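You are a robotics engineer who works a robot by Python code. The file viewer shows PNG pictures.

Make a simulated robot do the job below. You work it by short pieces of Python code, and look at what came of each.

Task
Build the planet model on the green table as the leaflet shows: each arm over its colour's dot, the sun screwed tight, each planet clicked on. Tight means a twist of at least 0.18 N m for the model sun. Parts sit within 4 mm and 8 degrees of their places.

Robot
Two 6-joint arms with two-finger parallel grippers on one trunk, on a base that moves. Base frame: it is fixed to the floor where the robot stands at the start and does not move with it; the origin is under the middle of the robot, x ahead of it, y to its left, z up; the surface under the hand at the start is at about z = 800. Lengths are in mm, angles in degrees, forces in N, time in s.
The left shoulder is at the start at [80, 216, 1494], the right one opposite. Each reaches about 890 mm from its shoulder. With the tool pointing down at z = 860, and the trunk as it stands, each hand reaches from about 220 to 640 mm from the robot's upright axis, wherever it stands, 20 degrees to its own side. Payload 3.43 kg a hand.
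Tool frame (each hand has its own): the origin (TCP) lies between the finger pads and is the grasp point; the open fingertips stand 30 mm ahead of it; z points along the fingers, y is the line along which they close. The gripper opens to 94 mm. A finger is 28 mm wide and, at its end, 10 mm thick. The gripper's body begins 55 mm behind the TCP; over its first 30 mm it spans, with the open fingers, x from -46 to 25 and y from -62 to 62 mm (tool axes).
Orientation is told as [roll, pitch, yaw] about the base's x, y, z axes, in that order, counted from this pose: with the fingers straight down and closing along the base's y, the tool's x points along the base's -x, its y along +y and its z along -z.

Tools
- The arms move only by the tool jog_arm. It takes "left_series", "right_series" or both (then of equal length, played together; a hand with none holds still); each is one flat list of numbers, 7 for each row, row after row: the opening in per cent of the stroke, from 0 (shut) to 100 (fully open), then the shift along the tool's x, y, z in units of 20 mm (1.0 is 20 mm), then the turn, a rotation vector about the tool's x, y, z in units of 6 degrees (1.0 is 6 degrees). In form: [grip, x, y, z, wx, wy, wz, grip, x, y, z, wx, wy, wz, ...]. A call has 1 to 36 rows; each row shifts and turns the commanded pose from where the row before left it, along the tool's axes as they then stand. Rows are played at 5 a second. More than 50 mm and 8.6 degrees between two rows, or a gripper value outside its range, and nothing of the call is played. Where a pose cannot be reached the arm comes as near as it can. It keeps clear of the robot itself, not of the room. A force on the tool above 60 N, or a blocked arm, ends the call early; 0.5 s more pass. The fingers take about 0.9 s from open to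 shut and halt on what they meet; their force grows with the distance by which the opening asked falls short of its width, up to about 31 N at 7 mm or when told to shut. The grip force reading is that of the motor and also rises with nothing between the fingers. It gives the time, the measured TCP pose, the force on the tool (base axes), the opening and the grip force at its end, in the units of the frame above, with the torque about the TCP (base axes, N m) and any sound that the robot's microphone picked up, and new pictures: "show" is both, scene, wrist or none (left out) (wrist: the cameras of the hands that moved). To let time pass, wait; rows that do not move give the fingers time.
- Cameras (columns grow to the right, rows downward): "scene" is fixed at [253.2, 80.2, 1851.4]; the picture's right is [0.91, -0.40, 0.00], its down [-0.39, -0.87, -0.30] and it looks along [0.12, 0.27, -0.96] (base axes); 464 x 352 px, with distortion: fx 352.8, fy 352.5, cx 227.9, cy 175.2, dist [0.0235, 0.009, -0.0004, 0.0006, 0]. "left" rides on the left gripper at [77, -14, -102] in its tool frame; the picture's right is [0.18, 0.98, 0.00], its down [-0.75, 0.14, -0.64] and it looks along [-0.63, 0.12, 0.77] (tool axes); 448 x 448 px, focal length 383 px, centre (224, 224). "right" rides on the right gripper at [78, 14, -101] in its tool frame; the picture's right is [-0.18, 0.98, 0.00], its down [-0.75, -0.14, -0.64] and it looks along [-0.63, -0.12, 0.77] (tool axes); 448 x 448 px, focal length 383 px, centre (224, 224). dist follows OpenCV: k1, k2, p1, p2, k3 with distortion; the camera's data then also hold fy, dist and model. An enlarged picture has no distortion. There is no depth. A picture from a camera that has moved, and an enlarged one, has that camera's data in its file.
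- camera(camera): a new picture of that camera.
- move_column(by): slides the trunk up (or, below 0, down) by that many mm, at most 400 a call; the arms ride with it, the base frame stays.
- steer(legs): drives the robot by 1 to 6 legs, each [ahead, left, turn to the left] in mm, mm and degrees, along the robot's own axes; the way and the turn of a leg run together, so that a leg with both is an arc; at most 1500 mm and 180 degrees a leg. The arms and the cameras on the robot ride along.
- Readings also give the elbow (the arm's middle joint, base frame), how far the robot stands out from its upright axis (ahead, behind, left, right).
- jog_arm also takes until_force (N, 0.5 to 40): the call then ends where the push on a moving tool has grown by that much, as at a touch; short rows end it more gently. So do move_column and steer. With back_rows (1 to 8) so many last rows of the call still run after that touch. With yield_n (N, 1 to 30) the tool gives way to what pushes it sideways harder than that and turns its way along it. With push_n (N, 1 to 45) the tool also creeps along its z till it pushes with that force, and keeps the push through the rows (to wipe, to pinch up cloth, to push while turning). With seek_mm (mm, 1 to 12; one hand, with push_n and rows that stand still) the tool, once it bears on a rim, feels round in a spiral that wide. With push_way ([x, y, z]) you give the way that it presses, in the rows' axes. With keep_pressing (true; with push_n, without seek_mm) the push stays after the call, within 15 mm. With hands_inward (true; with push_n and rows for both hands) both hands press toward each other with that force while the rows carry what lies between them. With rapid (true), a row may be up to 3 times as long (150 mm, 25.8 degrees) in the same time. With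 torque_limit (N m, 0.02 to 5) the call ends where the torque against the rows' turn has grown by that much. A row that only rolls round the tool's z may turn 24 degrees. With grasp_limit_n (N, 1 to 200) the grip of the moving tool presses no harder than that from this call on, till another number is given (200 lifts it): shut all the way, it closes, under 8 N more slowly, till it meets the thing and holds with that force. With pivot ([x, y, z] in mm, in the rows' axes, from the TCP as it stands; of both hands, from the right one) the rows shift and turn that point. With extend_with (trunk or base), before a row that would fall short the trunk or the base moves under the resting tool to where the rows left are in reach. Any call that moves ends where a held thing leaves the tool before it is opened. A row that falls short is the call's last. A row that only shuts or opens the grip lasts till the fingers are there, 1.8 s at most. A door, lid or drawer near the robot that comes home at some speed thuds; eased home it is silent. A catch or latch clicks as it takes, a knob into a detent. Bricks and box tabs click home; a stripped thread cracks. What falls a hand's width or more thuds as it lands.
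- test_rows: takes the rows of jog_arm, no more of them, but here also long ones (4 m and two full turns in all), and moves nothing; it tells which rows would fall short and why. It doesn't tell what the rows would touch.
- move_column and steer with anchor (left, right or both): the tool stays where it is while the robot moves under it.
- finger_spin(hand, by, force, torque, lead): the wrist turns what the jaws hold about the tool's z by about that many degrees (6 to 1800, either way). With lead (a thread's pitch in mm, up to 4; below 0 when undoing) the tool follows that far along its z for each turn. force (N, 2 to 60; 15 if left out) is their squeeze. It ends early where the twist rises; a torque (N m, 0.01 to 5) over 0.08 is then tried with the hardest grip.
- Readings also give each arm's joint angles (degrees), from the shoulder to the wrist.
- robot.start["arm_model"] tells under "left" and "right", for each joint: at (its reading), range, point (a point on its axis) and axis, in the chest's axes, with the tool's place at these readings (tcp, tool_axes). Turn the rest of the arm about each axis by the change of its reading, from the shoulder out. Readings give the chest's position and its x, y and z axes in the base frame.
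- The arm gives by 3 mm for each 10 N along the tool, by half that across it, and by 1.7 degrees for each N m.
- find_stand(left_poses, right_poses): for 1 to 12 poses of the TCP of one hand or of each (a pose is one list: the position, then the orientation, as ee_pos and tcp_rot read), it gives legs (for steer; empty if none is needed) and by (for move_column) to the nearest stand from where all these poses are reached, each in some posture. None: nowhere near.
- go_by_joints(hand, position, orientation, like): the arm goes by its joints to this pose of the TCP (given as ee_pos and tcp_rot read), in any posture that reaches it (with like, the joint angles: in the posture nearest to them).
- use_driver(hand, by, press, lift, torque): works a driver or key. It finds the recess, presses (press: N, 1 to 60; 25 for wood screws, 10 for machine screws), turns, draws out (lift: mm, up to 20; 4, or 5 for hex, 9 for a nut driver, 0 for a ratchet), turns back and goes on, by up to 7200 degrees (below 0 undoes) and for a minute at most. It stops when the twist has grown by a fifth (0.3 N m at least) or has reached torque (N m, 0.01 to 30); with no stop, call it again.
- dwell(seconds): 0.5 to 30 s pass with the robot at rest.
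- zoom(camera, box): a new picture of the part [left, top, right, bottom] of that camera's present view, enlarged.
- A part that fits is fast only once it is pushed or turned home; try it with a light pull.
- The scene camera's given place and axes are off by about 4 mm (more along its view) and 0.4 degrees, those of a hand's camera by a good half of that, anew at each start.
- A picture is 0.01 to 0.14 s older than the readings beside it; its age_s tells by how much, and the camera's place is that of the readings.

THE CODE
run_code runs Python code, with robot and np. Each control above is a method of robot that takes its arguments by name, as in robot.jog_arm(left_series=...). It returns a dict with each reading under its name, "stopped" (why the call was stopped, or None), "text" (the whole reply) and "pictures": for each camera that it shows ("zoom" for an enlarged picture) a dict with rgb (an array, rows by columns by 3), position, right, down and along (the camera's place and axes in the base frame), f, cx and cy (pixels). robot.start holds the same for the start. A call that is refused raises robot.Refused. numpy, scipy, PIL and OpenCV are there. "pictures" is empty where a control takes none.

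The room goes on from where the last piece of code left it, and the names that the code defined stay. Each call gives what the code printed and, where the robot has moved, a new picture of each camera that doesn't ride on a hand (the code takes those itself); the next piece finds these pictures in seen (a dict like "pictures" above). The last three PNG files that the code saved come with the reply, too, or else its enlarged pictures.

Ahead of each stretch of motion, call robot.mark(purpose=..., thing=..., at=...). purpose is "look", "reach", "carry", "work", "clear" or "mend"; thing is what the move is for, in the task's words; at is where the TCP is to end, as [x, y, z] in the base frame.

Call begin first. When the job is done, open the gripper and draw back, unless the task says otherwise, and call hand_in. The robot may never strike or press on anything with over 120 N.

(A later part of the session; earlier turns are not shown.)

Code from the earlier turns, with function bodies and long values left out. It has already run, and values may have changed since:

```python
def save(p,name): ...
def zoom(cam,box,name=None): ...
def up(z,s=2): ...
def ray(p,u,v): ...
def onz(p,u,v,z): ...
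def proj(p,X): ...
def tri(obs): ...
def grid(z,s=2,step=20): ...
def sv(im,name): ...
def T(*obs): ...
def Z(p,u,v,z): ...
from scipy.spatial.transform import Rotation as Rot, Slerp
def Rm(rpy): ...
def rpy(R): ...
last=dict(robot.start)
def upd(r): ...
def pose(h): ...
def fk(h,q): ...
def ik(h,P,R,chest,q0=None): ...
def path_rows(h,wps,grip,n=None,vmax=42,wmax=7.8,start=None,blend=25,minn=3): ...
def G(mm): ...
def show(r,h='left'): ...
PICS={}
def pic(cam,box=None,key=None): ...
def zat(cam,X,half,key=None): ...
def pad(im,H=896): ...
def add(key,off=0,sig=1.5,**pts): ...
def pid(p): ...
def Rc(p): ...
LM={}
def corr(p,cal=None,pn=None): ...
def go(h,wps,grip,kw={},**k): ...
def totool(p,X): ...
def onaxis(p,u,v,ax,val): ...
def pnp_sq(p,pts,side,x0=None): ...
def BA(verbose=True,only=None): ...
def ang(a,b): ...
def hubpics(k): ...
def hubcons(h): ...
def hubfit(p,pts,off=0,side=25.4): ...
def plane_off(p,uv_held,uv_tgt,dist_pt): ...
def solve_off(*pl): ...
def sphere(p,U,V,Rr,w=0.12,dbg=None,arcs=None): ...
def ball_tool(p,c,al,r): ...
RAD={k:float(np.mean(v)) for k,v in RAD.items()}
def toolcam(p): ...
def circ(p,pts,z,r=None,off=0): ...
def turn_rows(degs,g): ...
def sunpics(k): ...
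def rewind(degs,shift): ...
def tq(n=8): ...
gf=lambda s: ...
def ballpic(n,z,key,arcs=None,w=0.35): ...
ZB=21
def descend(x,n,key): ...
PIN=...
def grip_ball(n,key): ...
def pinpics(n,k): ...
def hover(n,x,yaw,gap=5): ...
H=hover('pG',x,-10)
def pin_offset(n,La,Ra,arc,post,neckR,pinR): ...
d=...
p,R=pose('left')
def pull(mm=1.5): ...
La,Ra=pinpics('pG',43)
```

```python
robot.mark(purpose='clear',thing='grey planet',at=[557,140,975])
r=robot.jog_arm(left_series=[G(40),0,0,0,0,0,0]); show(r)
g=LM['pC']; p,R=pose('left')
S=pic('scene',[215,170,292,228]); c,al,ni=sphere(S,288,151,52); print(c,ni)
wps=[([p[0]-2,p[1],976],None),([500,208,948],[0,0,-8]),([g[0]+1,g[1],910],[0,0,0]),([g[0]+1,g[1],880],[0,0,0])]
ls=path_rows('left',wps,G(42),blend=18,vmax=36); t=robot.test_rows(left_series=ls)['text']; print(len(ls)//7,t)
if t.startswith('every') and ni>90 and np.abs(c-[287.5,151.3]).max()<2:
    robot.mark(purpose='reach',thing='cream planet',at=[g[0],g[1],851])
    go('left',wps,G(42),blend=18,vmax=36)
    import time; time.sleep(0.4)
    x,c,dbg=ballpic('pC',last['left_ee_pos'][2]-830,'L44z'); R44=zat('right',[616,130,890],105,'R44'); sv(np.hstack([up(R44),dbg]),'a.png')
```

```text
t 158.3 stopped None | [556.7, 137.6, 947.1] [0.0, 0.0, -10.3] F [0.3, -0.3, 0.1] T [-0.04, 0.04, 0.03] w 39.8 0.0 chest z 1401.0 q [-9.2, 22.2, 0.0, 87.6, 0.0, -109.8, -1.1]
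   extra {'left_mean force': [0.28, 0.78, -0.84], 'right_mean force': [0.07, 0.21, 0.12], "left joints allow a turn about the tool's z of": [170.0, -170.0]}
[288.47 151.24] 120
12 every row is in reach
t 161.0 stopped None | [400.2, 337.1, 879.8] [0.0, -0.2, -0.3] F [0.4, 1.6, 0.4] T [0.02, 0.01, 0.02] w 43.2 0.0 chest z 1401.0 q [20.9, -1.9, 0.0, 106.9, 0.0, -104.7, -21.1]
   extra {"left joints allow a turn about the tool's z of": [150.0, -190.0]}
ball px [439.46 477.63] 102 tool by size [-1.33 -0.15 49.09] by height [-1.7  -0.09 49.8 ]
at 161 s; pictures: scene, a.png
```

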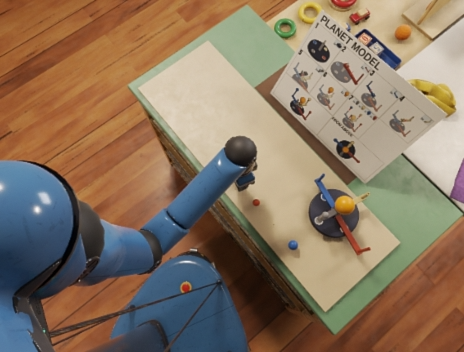

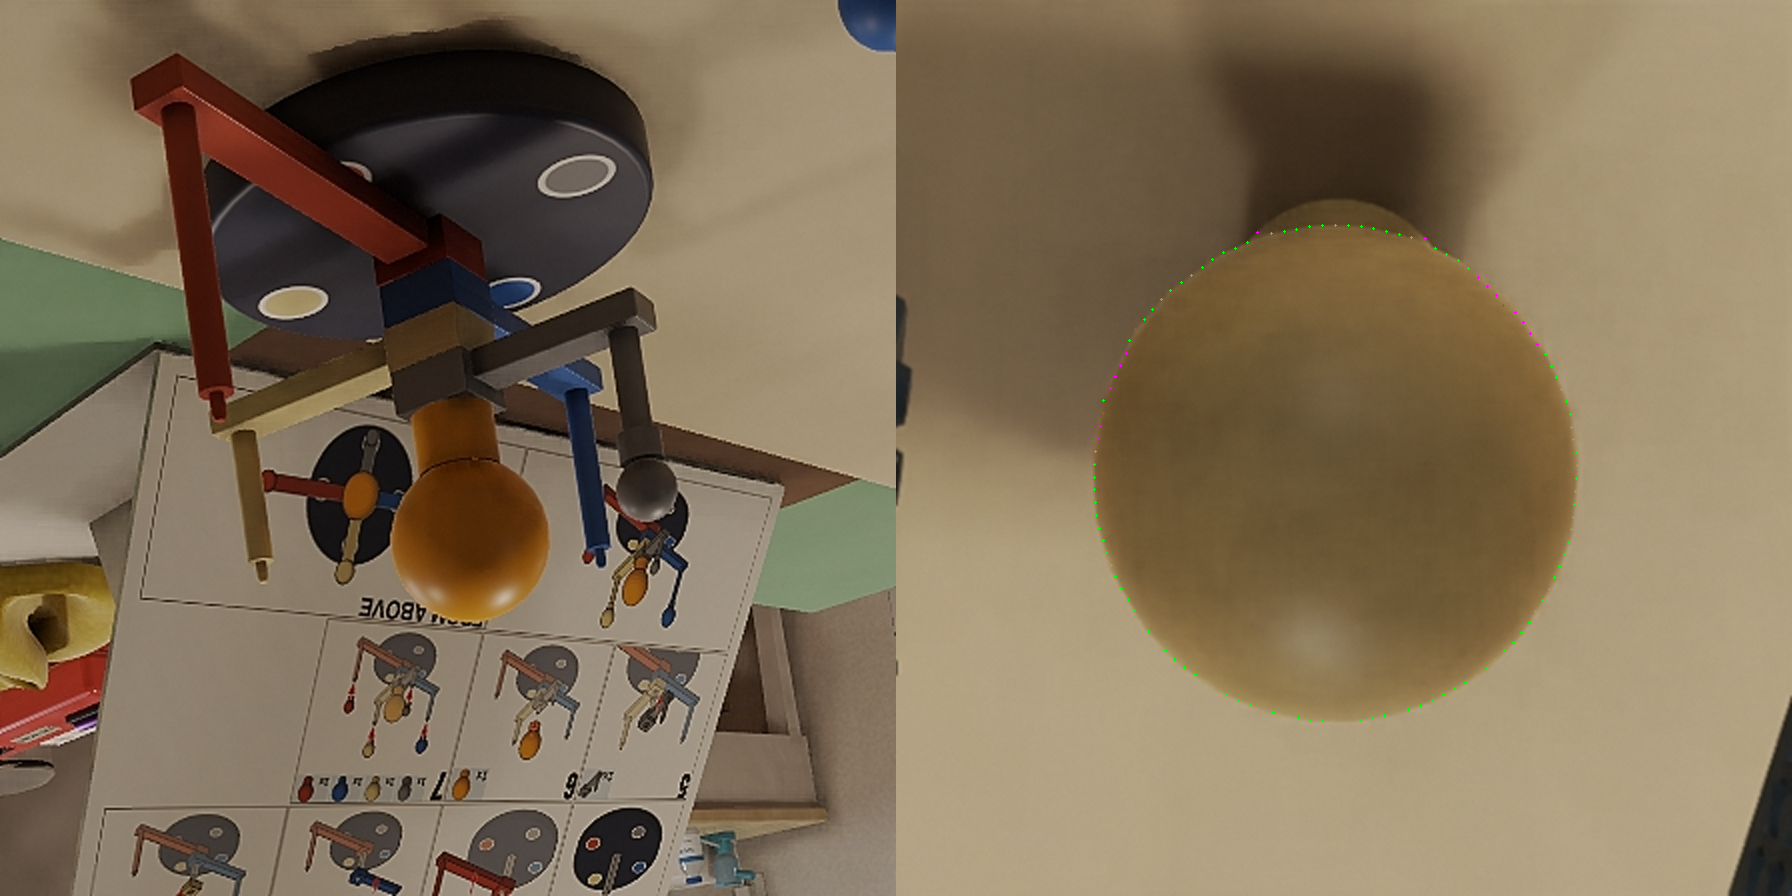

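```python
x,c,dbg=descend(x,'pC','L45z')
assert abs(x[1]-0.1)<1.0, x
x,c,dbg2=grip_ball('pC','L46z'); sv(np.hstack([dbg,dbg2]),'b.png')
p,R=pose('left'); H=hover('pC',x,-20); print(H)
wps=[([p[0],p[1],900],None),([585,245,976],[0,0,-12]),([H[0]-8,H[1]+18,H[2]+10],[0,0,-20]),(H,[0,0,-20])]
ls=path_rows('left',wps,0,blend=20,vmax=36); t=robot.test_rows(left_series=ls)['text']; print(len(ls)//7,t)
if t.startswith('every'):
    robot.mark(purpose='carry',thing='cream planet',at=list(map(float,H-[0,0,12])))
    go('left',wps,0,blend=20,vmax=36); time.sleep(0.4); La,Ra=pinpics('pC',47)
```

```text
t 162.3 stopped None | [401.6, 336.7, 851.3] [0.1, -0.2, -0.3] F [-0.5, 0.3, 0.0] T [0.0, 0.0, 0.04] w 35.2 0.0 chest z 1401.0 q [20.8, -1.9, 0.0, 102.0, 0.0, -99.8, -20.9]
   extra {"left joints allow a turn about the tool's z of": [150.0, -190.0]}
ball px [443.15 422.05] 111 tool by size [ 1.27 -0.16 21.38] by height [ 1.5 -0.2 21. ]
t 164.1 stopped None | [401.2, 337.1, 851.3] [0.1, -0.2, -0.3] F [0.3, -0.2, -0.5] T [-0.04, 0.02, 0.03] w 23.9 31.0 chest z 1401.0 q [20.9, -2.0, 0.0, 102.0, 0.0, -99.8, -21.0]
   extra {'left_mean force': [-0.09, 0.0, 0.38], 'right_mean force': [-0.01, -0.05, -0.11], "left joints allow a turn about the tool's z of": [150.0, -190.0]}
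ball px [444.96 443.46] 69 tool by size [ 0.52  0.07 20.78] by height [ 0.38  0.09 21.  ]
[698.65 145.95 962.48]
15 every row is in reach
t 167.6 stopped None | [700.8, 149.0, 963.9] [-0.2, -0.1, -19.6] F [-0.7, -0.1, -0.7] T [-0.02, -0.01, 0.01] w 23.9 30.7 chest z 1401.0 q [-6.1, 51.5, 0.0, 38.7, 0.1, -90.2, -13.5]
   extra {"left joints allow a turn about the tool's z of": [150.0, -180.0]}
at 168 s; pictures: scene, b.png, a.png
```

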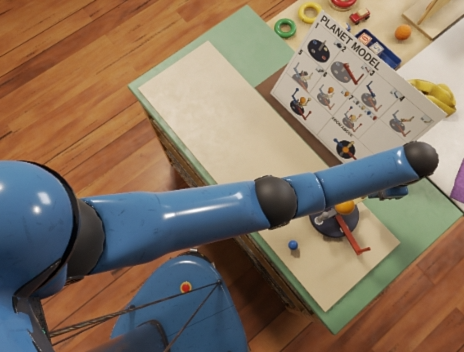

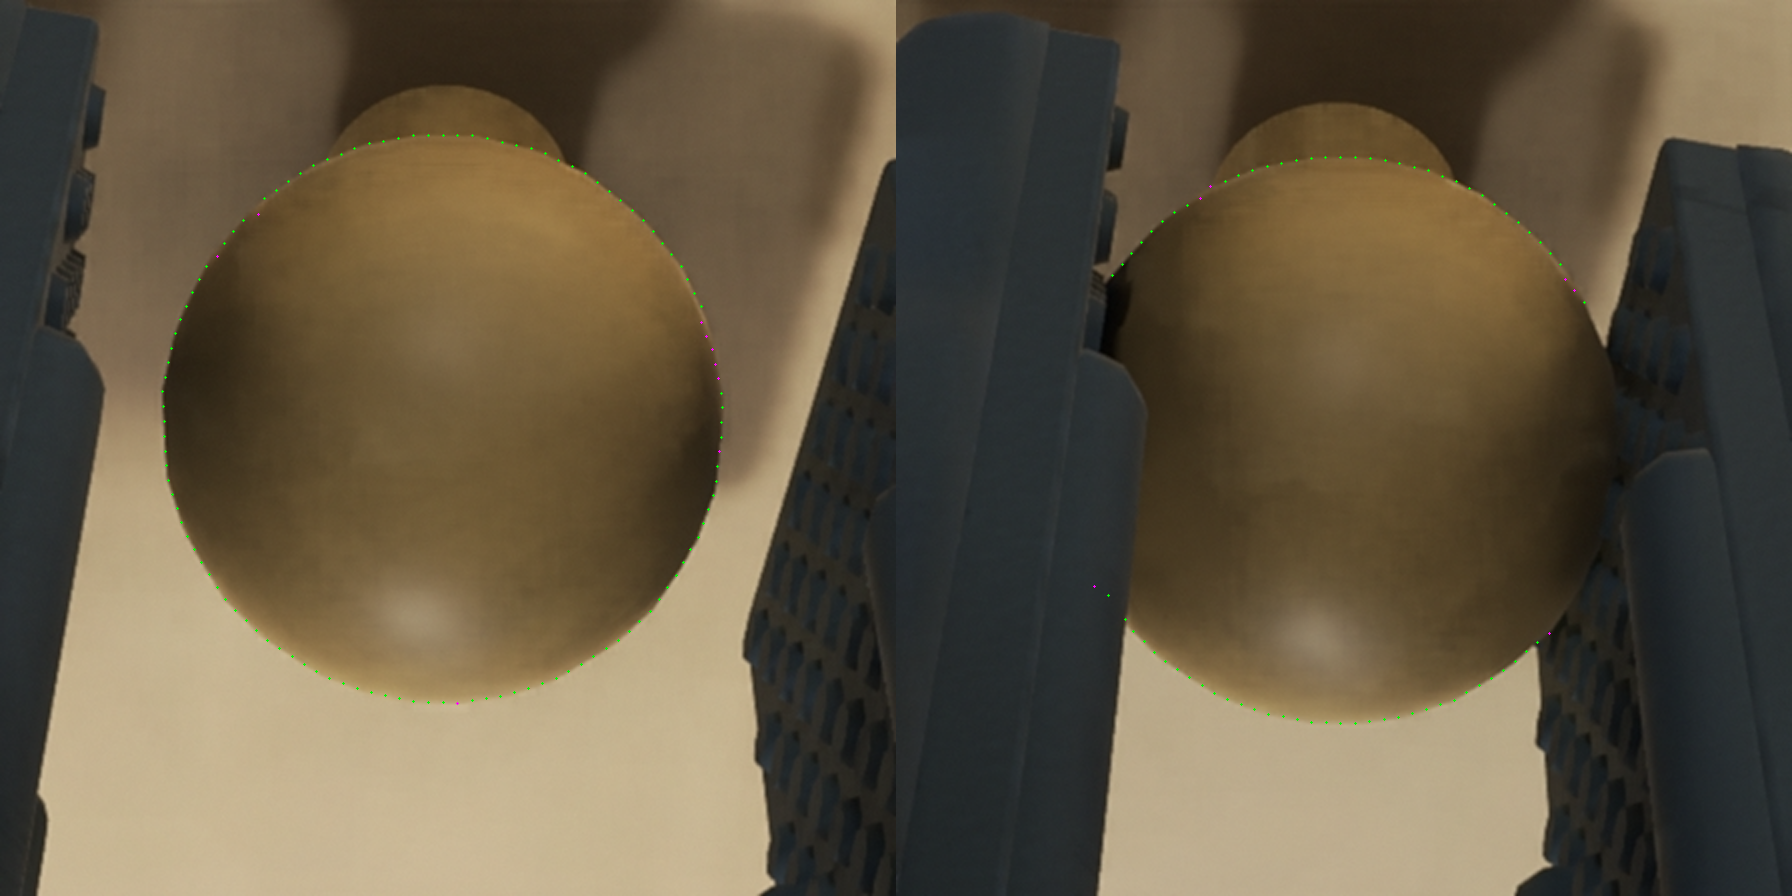

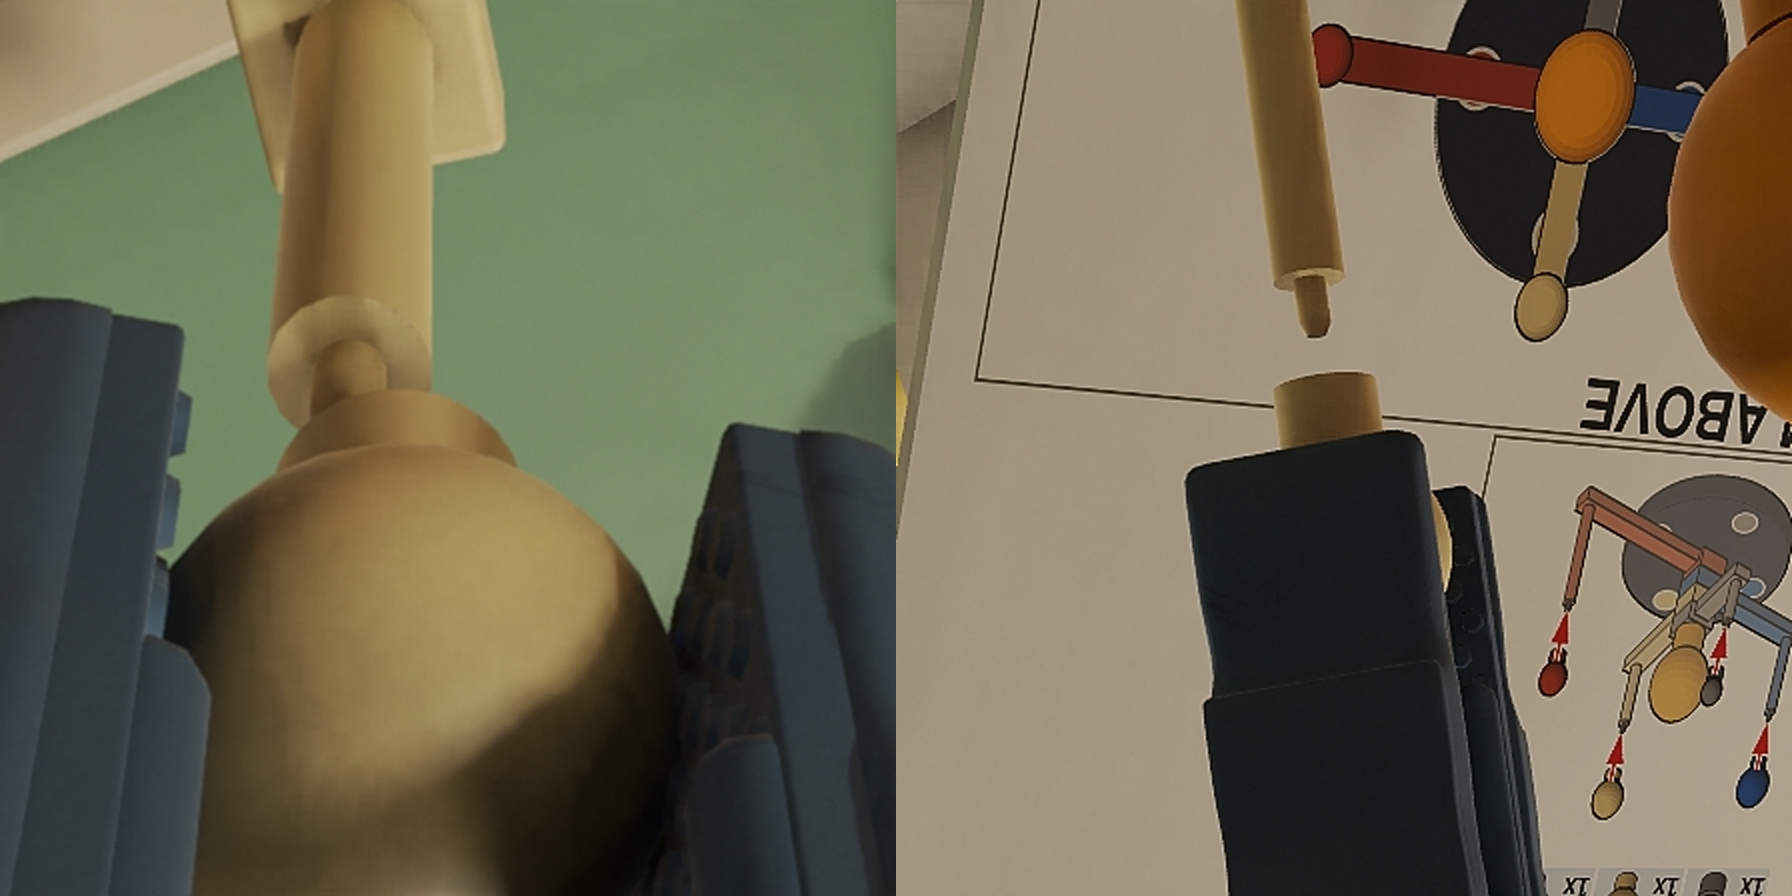

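```python
La,Ra=pinpics('pC',48); print(Ra['cx'],Ra['cy'],PICS['R47p']['cx'],PICS['R47p']['cy'])
d=pin_offset('pC',PICS['L47p'],PICS['R47p'],[(277,470),(300,430),(345,398),(400,388),(455,402),(495,432),(517,467)],(350,368),(1325,384),(1309,279))
```

```text
371.4 683.8 371.4 683.8
(array([ 0.53, -0.47, 41.9 ]), np.float64(6.412573494217111), np.float64(0.028788073301058148))
  plane [0.2  0.98] -2.7 z held,target [925.7 911. ]
  plane [-0.85  0.53] -0.2 z held,target [922.3 909. ]
offset [-1.32 -2.49]
at 168 s; pictures: a.png
```

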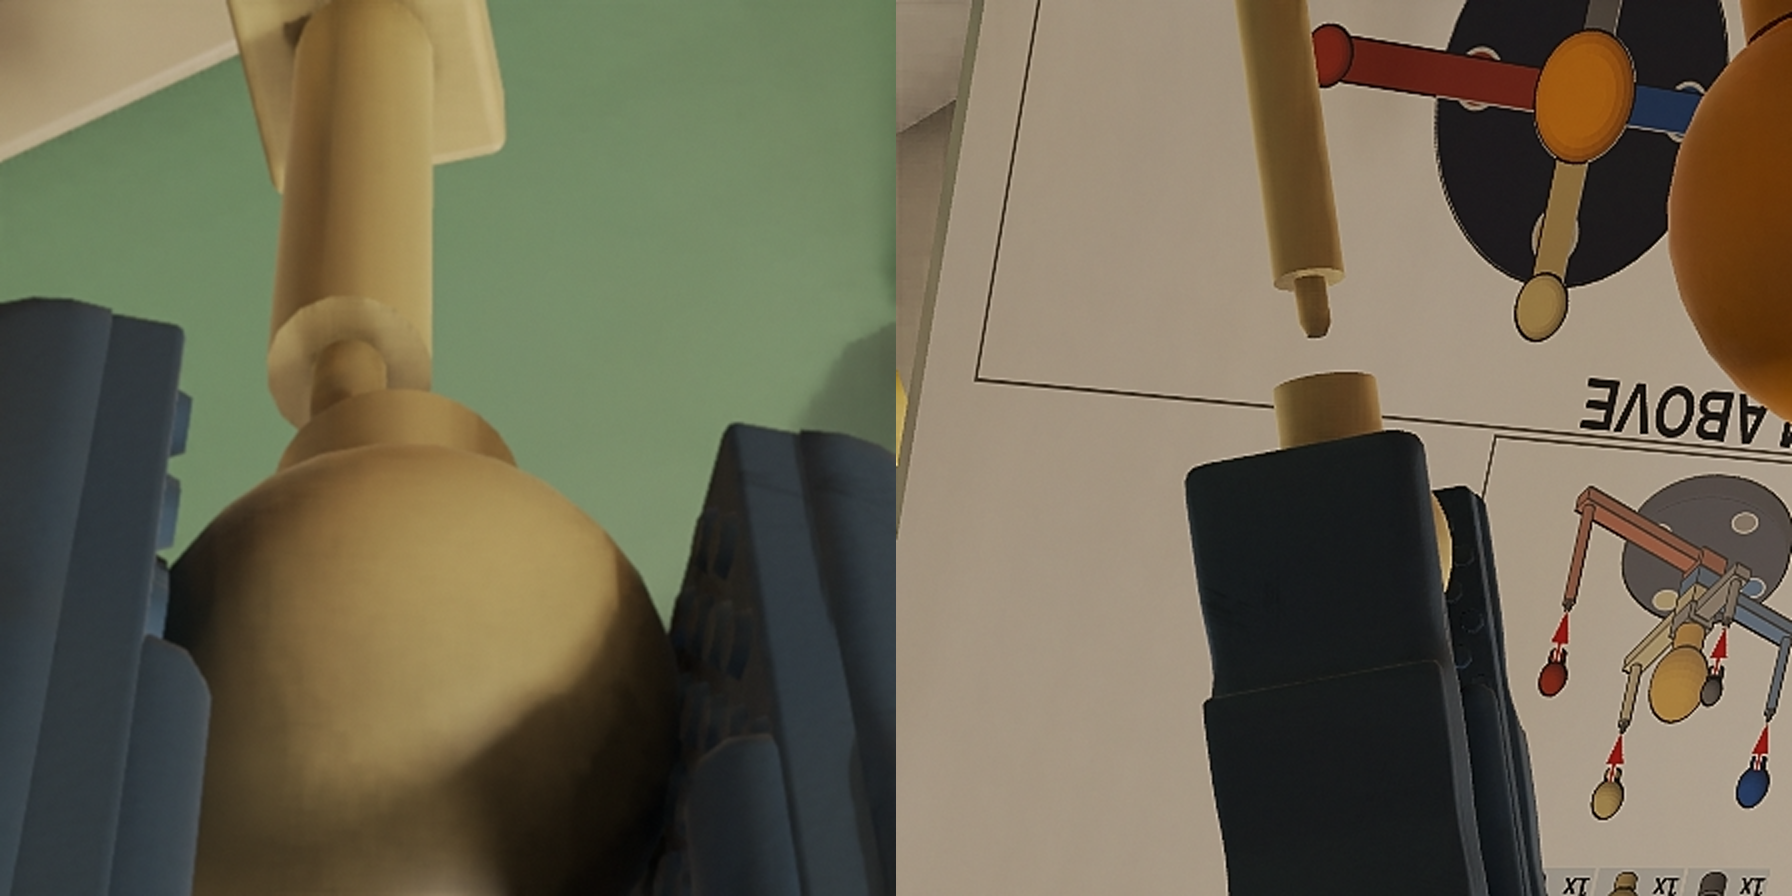

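```python
p,R=pose('left')
go('left',[(p+[d[0]*0.9,d[1]*0.9,-4.5],None)],0,vmax=3); time.sleep(0.3); La,Ra=pinpics('pC',49)
```

```text
t 168.7 stopped None | [699.8, 146.4, 958.3] [-0.2, -0.1, -19.6] F [-0.4, 0.8, -0.4] T [0.02, 0.05, 0.01] w 23.9 30.9 chest z 1401.0 q [-6.3, 51.4, 0.0, 38.1, 0.1, -89.5, -13.3]
   extra {"left joints allow a turn about the tool's z of": [150.0, -180.0]}
at 169 s; pictures: scene, a.png
```

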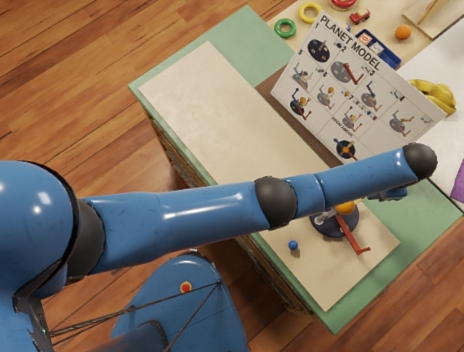

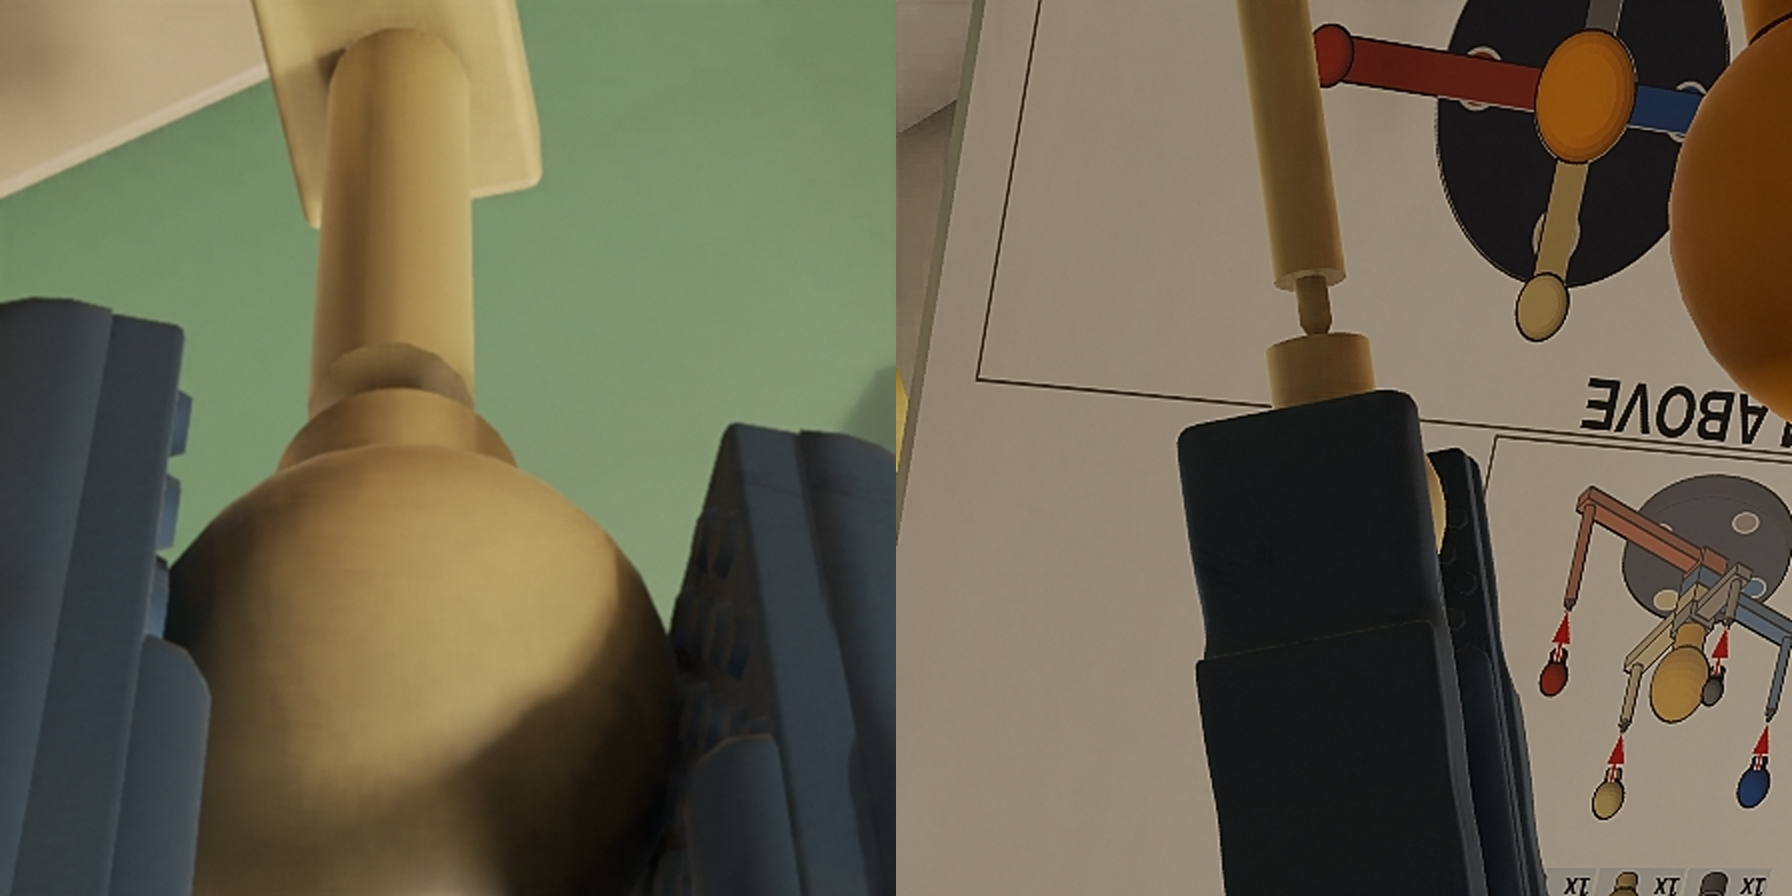

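```python
d=pin_offset('pC',La,Ra,[(277,470),(300,430),(345,398),(400,388),(455,402),(495,432),(517,467)],(391,415),(1318,344),(1310,280))
assert np.abs(d).max()<1
robot.mark(purpose='work',thing='cream planet',at=list(map(float,H-[0,0,13])))
def press(d,depth,F=8):
    p,R=pose('left')
    return go('left',[(p+[d[0],d[1],-1],None),(p+[d[0],d[1],-depth],None)],0,vmax=1.6,blend=0.5,kw=dict(until_force=F))
r=press(d,14); La,Ra=pinpics('pC',50); sv(np.hstack([up(La),up(Ra)]),'b.png')
if r.get('heard')=='snap': r=pull(1.6); La,Ra=pinpics('pC',51)
```

```text
(array([ 0.53, -0.47, 41.9 ]), np.float64(6.412573494217111), np.float64(0.028788073301058148))
  plane [0.19 0.98] -0.45 z held,target [920.5 911.1]
  plane [-0.85  0.53] 0.09 z held,target [917.2 909.1]
offset [-0.35 -0.39]
t 171.4 stopped stopped in row 11 (left hand): the force on the tool changed by as much as was asked; the commanded pose now lies on the row's line, as far along as the tool got | [699.5, 146.0, 949.6] [0.2, 0.1, -19.7] F [-4.0, 0.1, 3.0] T [0.1, 0.01, -0.01] w 23.9 29.9 chest z 1402.4 q [-6.4, 52.3, 0.0, 34.7, 0.0, -87.1, -13.2]
   extra {"left joints allow a turn about the tool's z of": [150.0, -180.0], 'heard': 'snap', 'stopped in row 11 (left hand)': "the force on the tool changed by as much as was asked; the commanded pose now lies on the row's line, as far along as the tool got"}
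t 172.3 stopped None | [699.4, 146.1, 949.6] [0.1, 0.0, -19.7] F [-1.7, -1.8, -1.0] T [0.12, -0.11, 0.02] w 23.9 30.4 chest z 1401.7 q [-6.4, 51.7, 0.0, 35.9, 0.0, -87.7, -13.2]
   extra {'left_mean force': [-2.95, -1.67, -0.52], 'right_mean force': [-0.19, -0.14, 0.17], "left joints allow a turn about the tool's z of": [150.0, -180.0]}
at 172 s; pictures: scene, b.png, a.png
```

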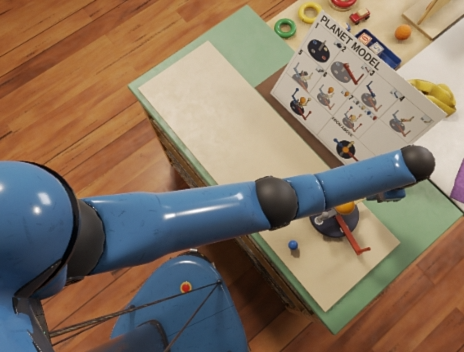

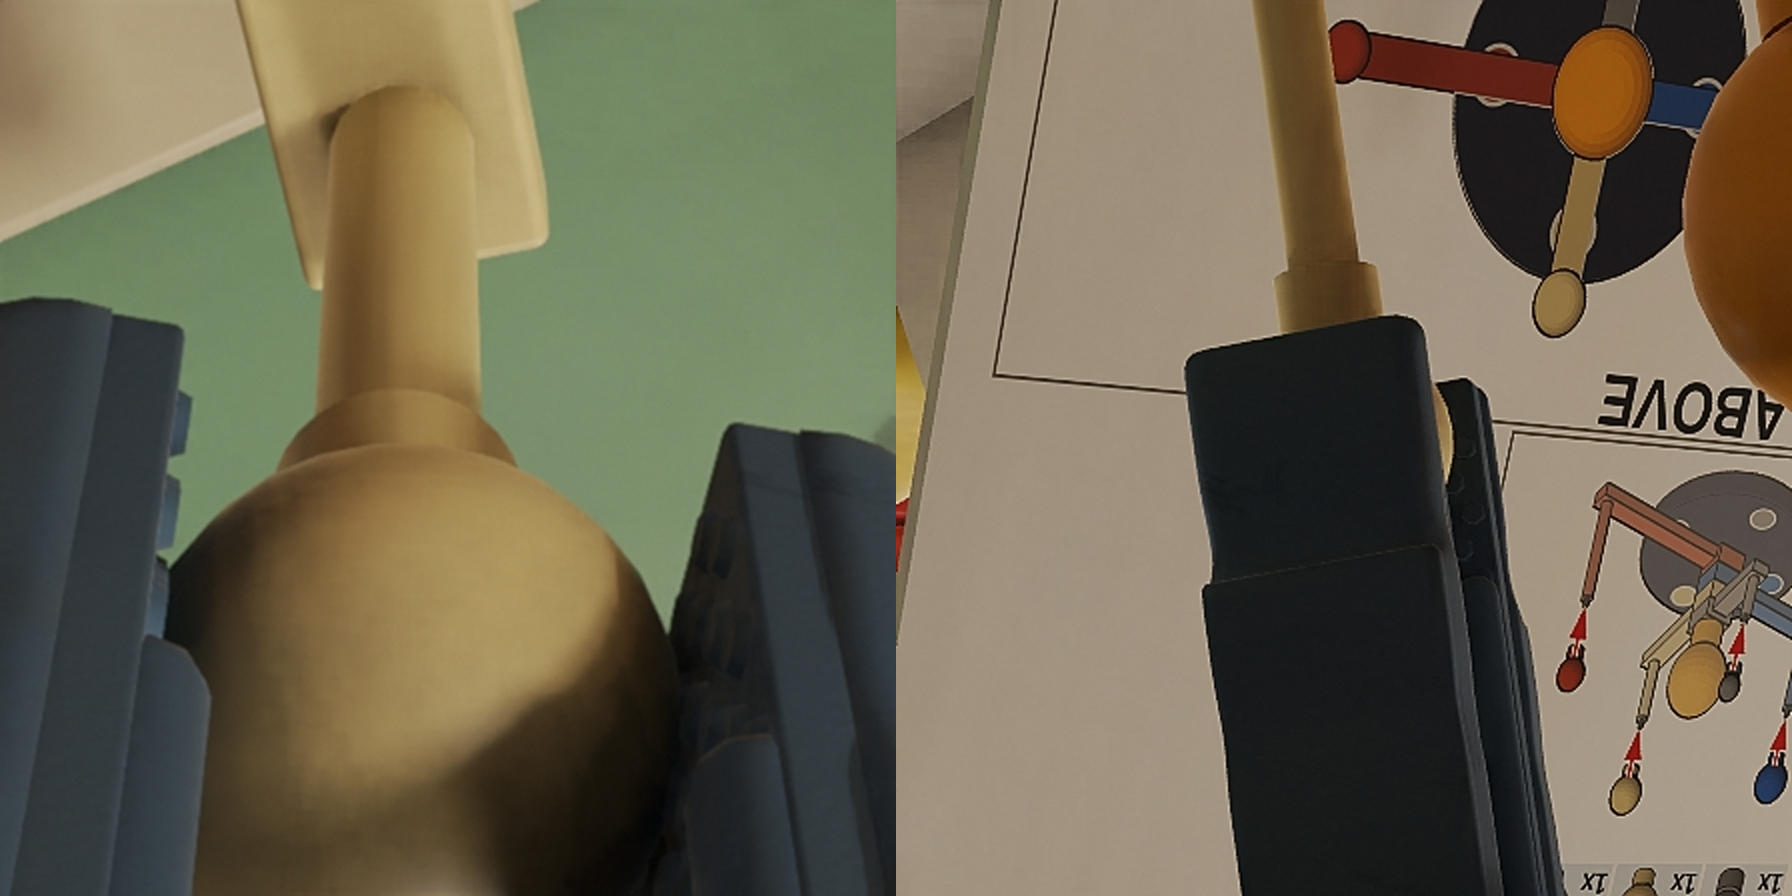

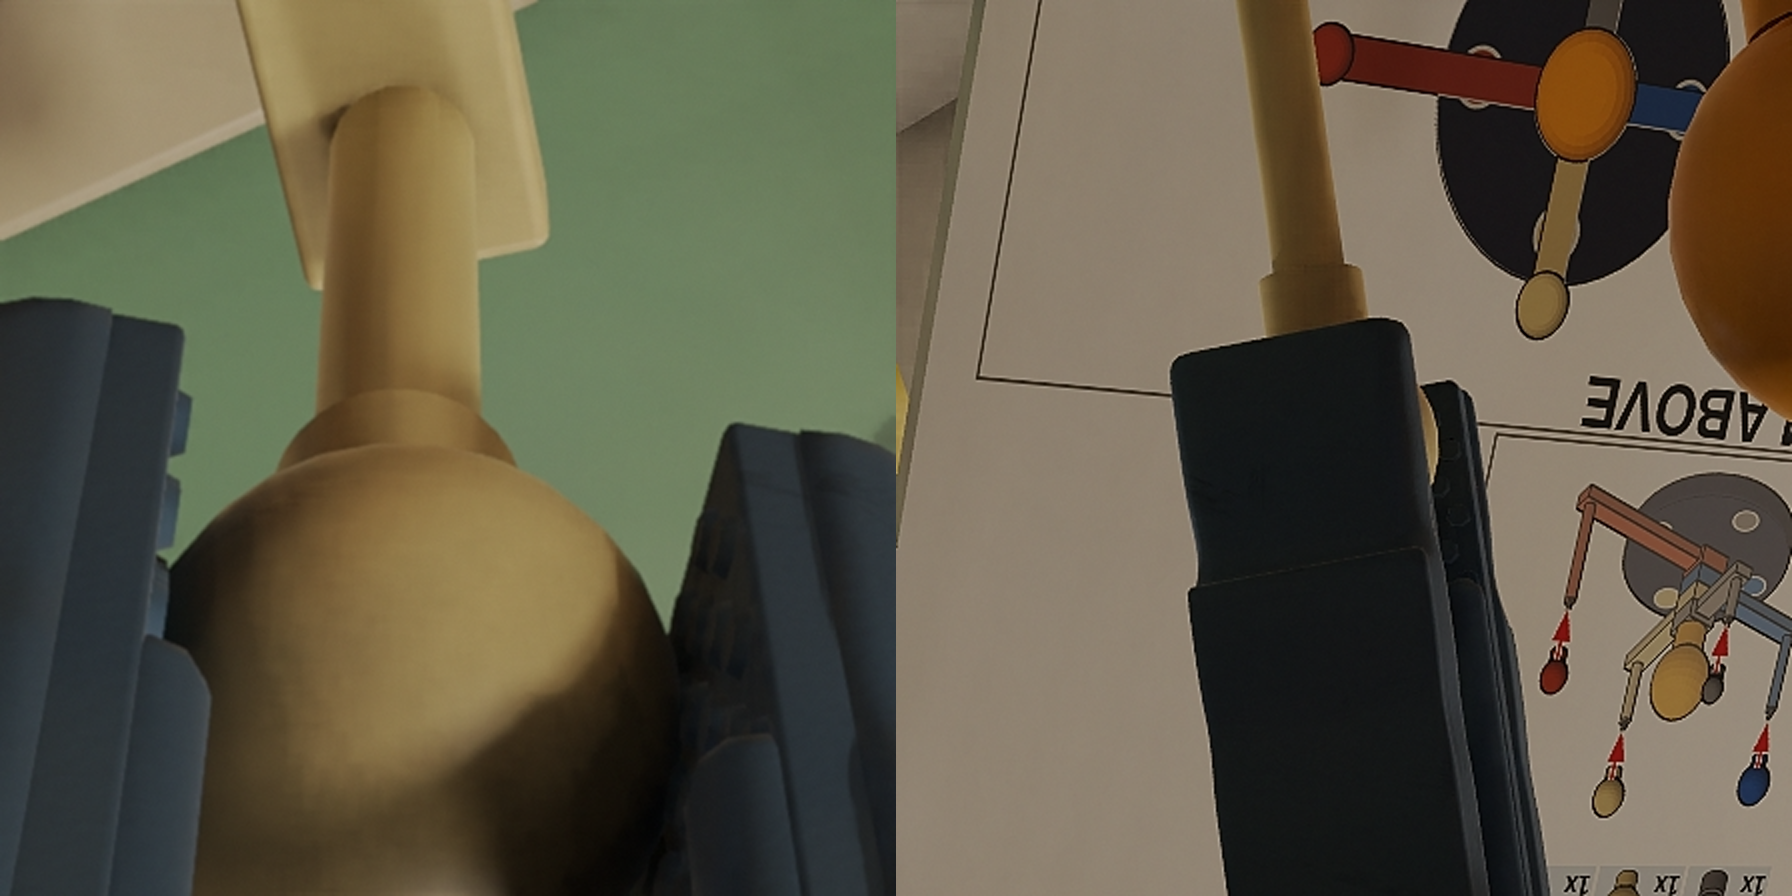

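```python
r=pull(0.9)
assert r['left_mean force'][2]<-1.2
robot.mark(purpose='clear',thing='cream planet',at=[699,146,988])
r=robot.jog_arm(left_series=[G(44),0,0,0,0,0,0]); show(r)
g=LM['pB']; p,R=pose('left')
S=pic('scene',[250,205,327,263]); c,al,ni=sphere(S,518,488,59); print(c,ni)
wps=[([p[0],p[1],992],None),([615,75,990],[0,0,-15]),([520,88,956],[0,0,-10]),([g[0]+1,g[1],912],[0,0,-10]),([g[0]+1,g[1],882],[0,0,-10])]
ls=path_rows('left',wps,G(44),blend=18,vmax=36); t=robot.test_rows(left_series=ls)['text']; print(len(ls)//7,t)
if t.startswith('every') and ni>90 and np.abs(c-[518.2,488.1]).max()<2:
    robot.mark(purpose='reach',thing='blue planet',at=[g[0],g[1],852])
    go('left',wps,G(44),blend=18,vmax=36); time.sleep(0.4)
    x,c,dbg=ballpic('pB',last['left_ee_pos'][2]-831,'L52z'); R52=zat('right',[616,130,890],105,'R52'); sv(np.hstack([up(R52),dbg]),'a.png')
```

```text
t 173.2 stopped None | [699.4, 146.0, 949.7] [0.1, 0.1, -19.7] F [-0.5, -1.1, -4.1] T [0.1, -0.1, 0.01] w 23.9 30.1 chest z 1400.8 q [-6.4, 51.5, 0.0, 36.4, -0.1, -87.9, -13.2]
   extra {'left_mean force': [-1.22, -0.55, -2.89], 'right_mean force': [0.01, 0.38, 0.33], "left joints allow a turn about the tool's z of": [150.0, -180.0]}
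t 174.2 stopped None | [699.1, 146.0, 952.7] [0.2, 0.0, -19.7] F [-0.2, -0.4, -0.3] T [-0.02, 0.02, 0.02] w 43.6 0.2 chest z 1400.9 q [-6.4, 51.6, 0.0, 36.4, -0.1, -88.0, -13.2]
   extra {'left_mean force': [-0.76, -0.41, -1.75], 'right_mean force': [-0.05, -0.12, -0.15], "left joints allow a turn about the tool's z of": [150.0, -180.0]}
[519.48 488.86] 117
13 every row is in reach
t 177.4 stopped None | [466.8, 106.0, 880.3] [-0.4, 0.3, -9.8] F [-1.0, 0.0, 0.9] T [0.03, 0.03, -0.02] w 43.6 0.2 chest z 1401.3 q [-15.7, 7.7, 0.0, 96.0, 0.4, -103.9, 5.9]
   extra {"left joints allow a turn about the tool's z of": [170.0, -160.0]}
ball px [462.03 430.54] 106 tool by size [ 0.96  0.79 50.79] by height [ 1.7   0.66 49.3 ]
at 177 s; pictures: scene, a.png
```

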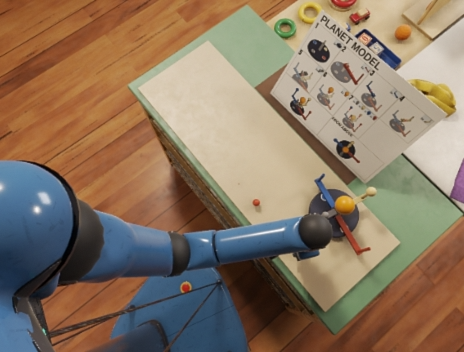

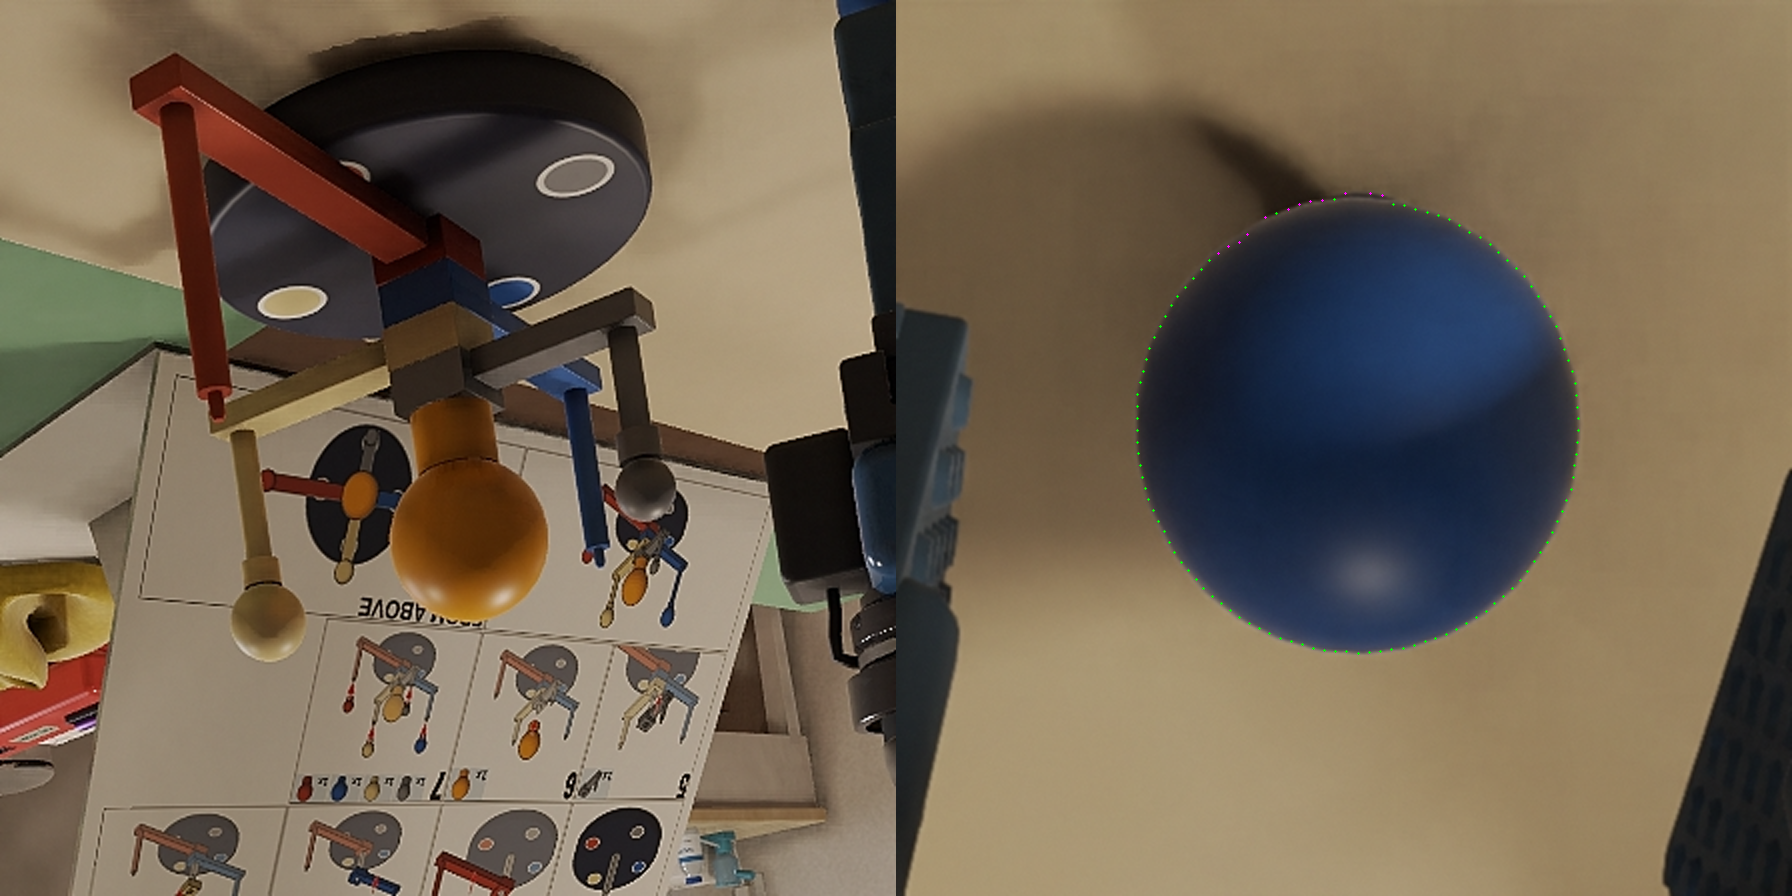

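```python
def descend(x,n,key):
    p,R=pose('left'); d=R@(x-[0.2,0.0,ZB])
    go('left',[(p+[d[0],d[1],d[2]*0.4],None),(p+d,None)],G(2*RAD[n]+9),vmax=12,blend=4); time.sleep(0.2)
    return ballpic(n,ZB,key,w=0.2)
x,c,dbg=descend(x,'pB','L53z')
assert abs(x[1])<1.0, x
x,c,dbg2=grip_ball('pB','L54z'); sv(np.hstack([dbg,dbg2]),'b.png')
p,R=pose('left'); H=hover('pB',x,-15); print(H)
Rt=Rot.from_euler('z',-5,degrees=True).as_matrix()@R
wps=[([p[0],p[1],900],None),([505,205,948],None),([H[0]-20,H[1]-2,H[2]+9],Rt),(H,Rt)]
ls=path_rows('left',wps,0,blend=20,vmax=34); t=robot.test_rows(left_series=ls)['text']; print(len(ls)//7,t)
if t.startswith('every'):
    robot.mark(purpose='carry',thing='blue planet',at=list(map(float,H-[0,0,12])))
    go('left',wps,0,blend=20,vmax=34); time.sleep(0.4); La,Ra=pinpics('pB',55)
```

```text
t 178.9 stopped None | [464.7, 106.0, 852.5] [-0.4, 0.3, -9.8] F [-0.2, 0.4, 0.2] T [0.0, 0.0, 0.01] w 36.6 0.0 chest z 1401.3 q [-15.6, 7.1, 0.0, 91.5, 0.4, -98.9, 5.8]
   extra {"left joints allow a turn about the tool's z of": [170.0, -160.0]}
ball px [443.   445.61] 109 tool by size [ 0.07  0.01 21.3 ] by height [ 0.26 -0.02 21.  ]
t 180.2 stopped None | [465.4, 105.3, 853.5] [-0.4, 0.3, -9.8] F [0.3, -0.1, -0.4] T [0.04, -0.01, 0.0] w 26.3 30.2 chest z 1401.3 q [-15.6, 7.2, 0.0, 91.4, 0.4, -98.9, 5.8]
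   extra {'left_mean force': [0.03, -0.04, -0.05], 'right_mean force': [-0.14, 0.12, 0.0], "left joints allow a turn about the tool's z of": [170.0, -160.0]}
ball px [444.93 446.05] 65 tool by size [ 0.42  0.06 20.73] by height [ 0.25  0.08 21.  ]
[613.46 241.7  963.43]
11 every row is in reach
t 182.8 stopped None | [610.4, 241.4, 963.7] [-0.2, 0.2, -15.1] F [0.1, 0.3, 0.2] T [0.01, 0.02, -0.03] w 26.3 30.2 chest z 1401.3 q [2.8, 30.9, 0.0, 76.5, 0.2, -107.6, -17.8]
   extra {"left joints allow a turn about the tool's z of": [150.0, -190.0]}
at 183 s; pictures: scene, b.png, a.png
```

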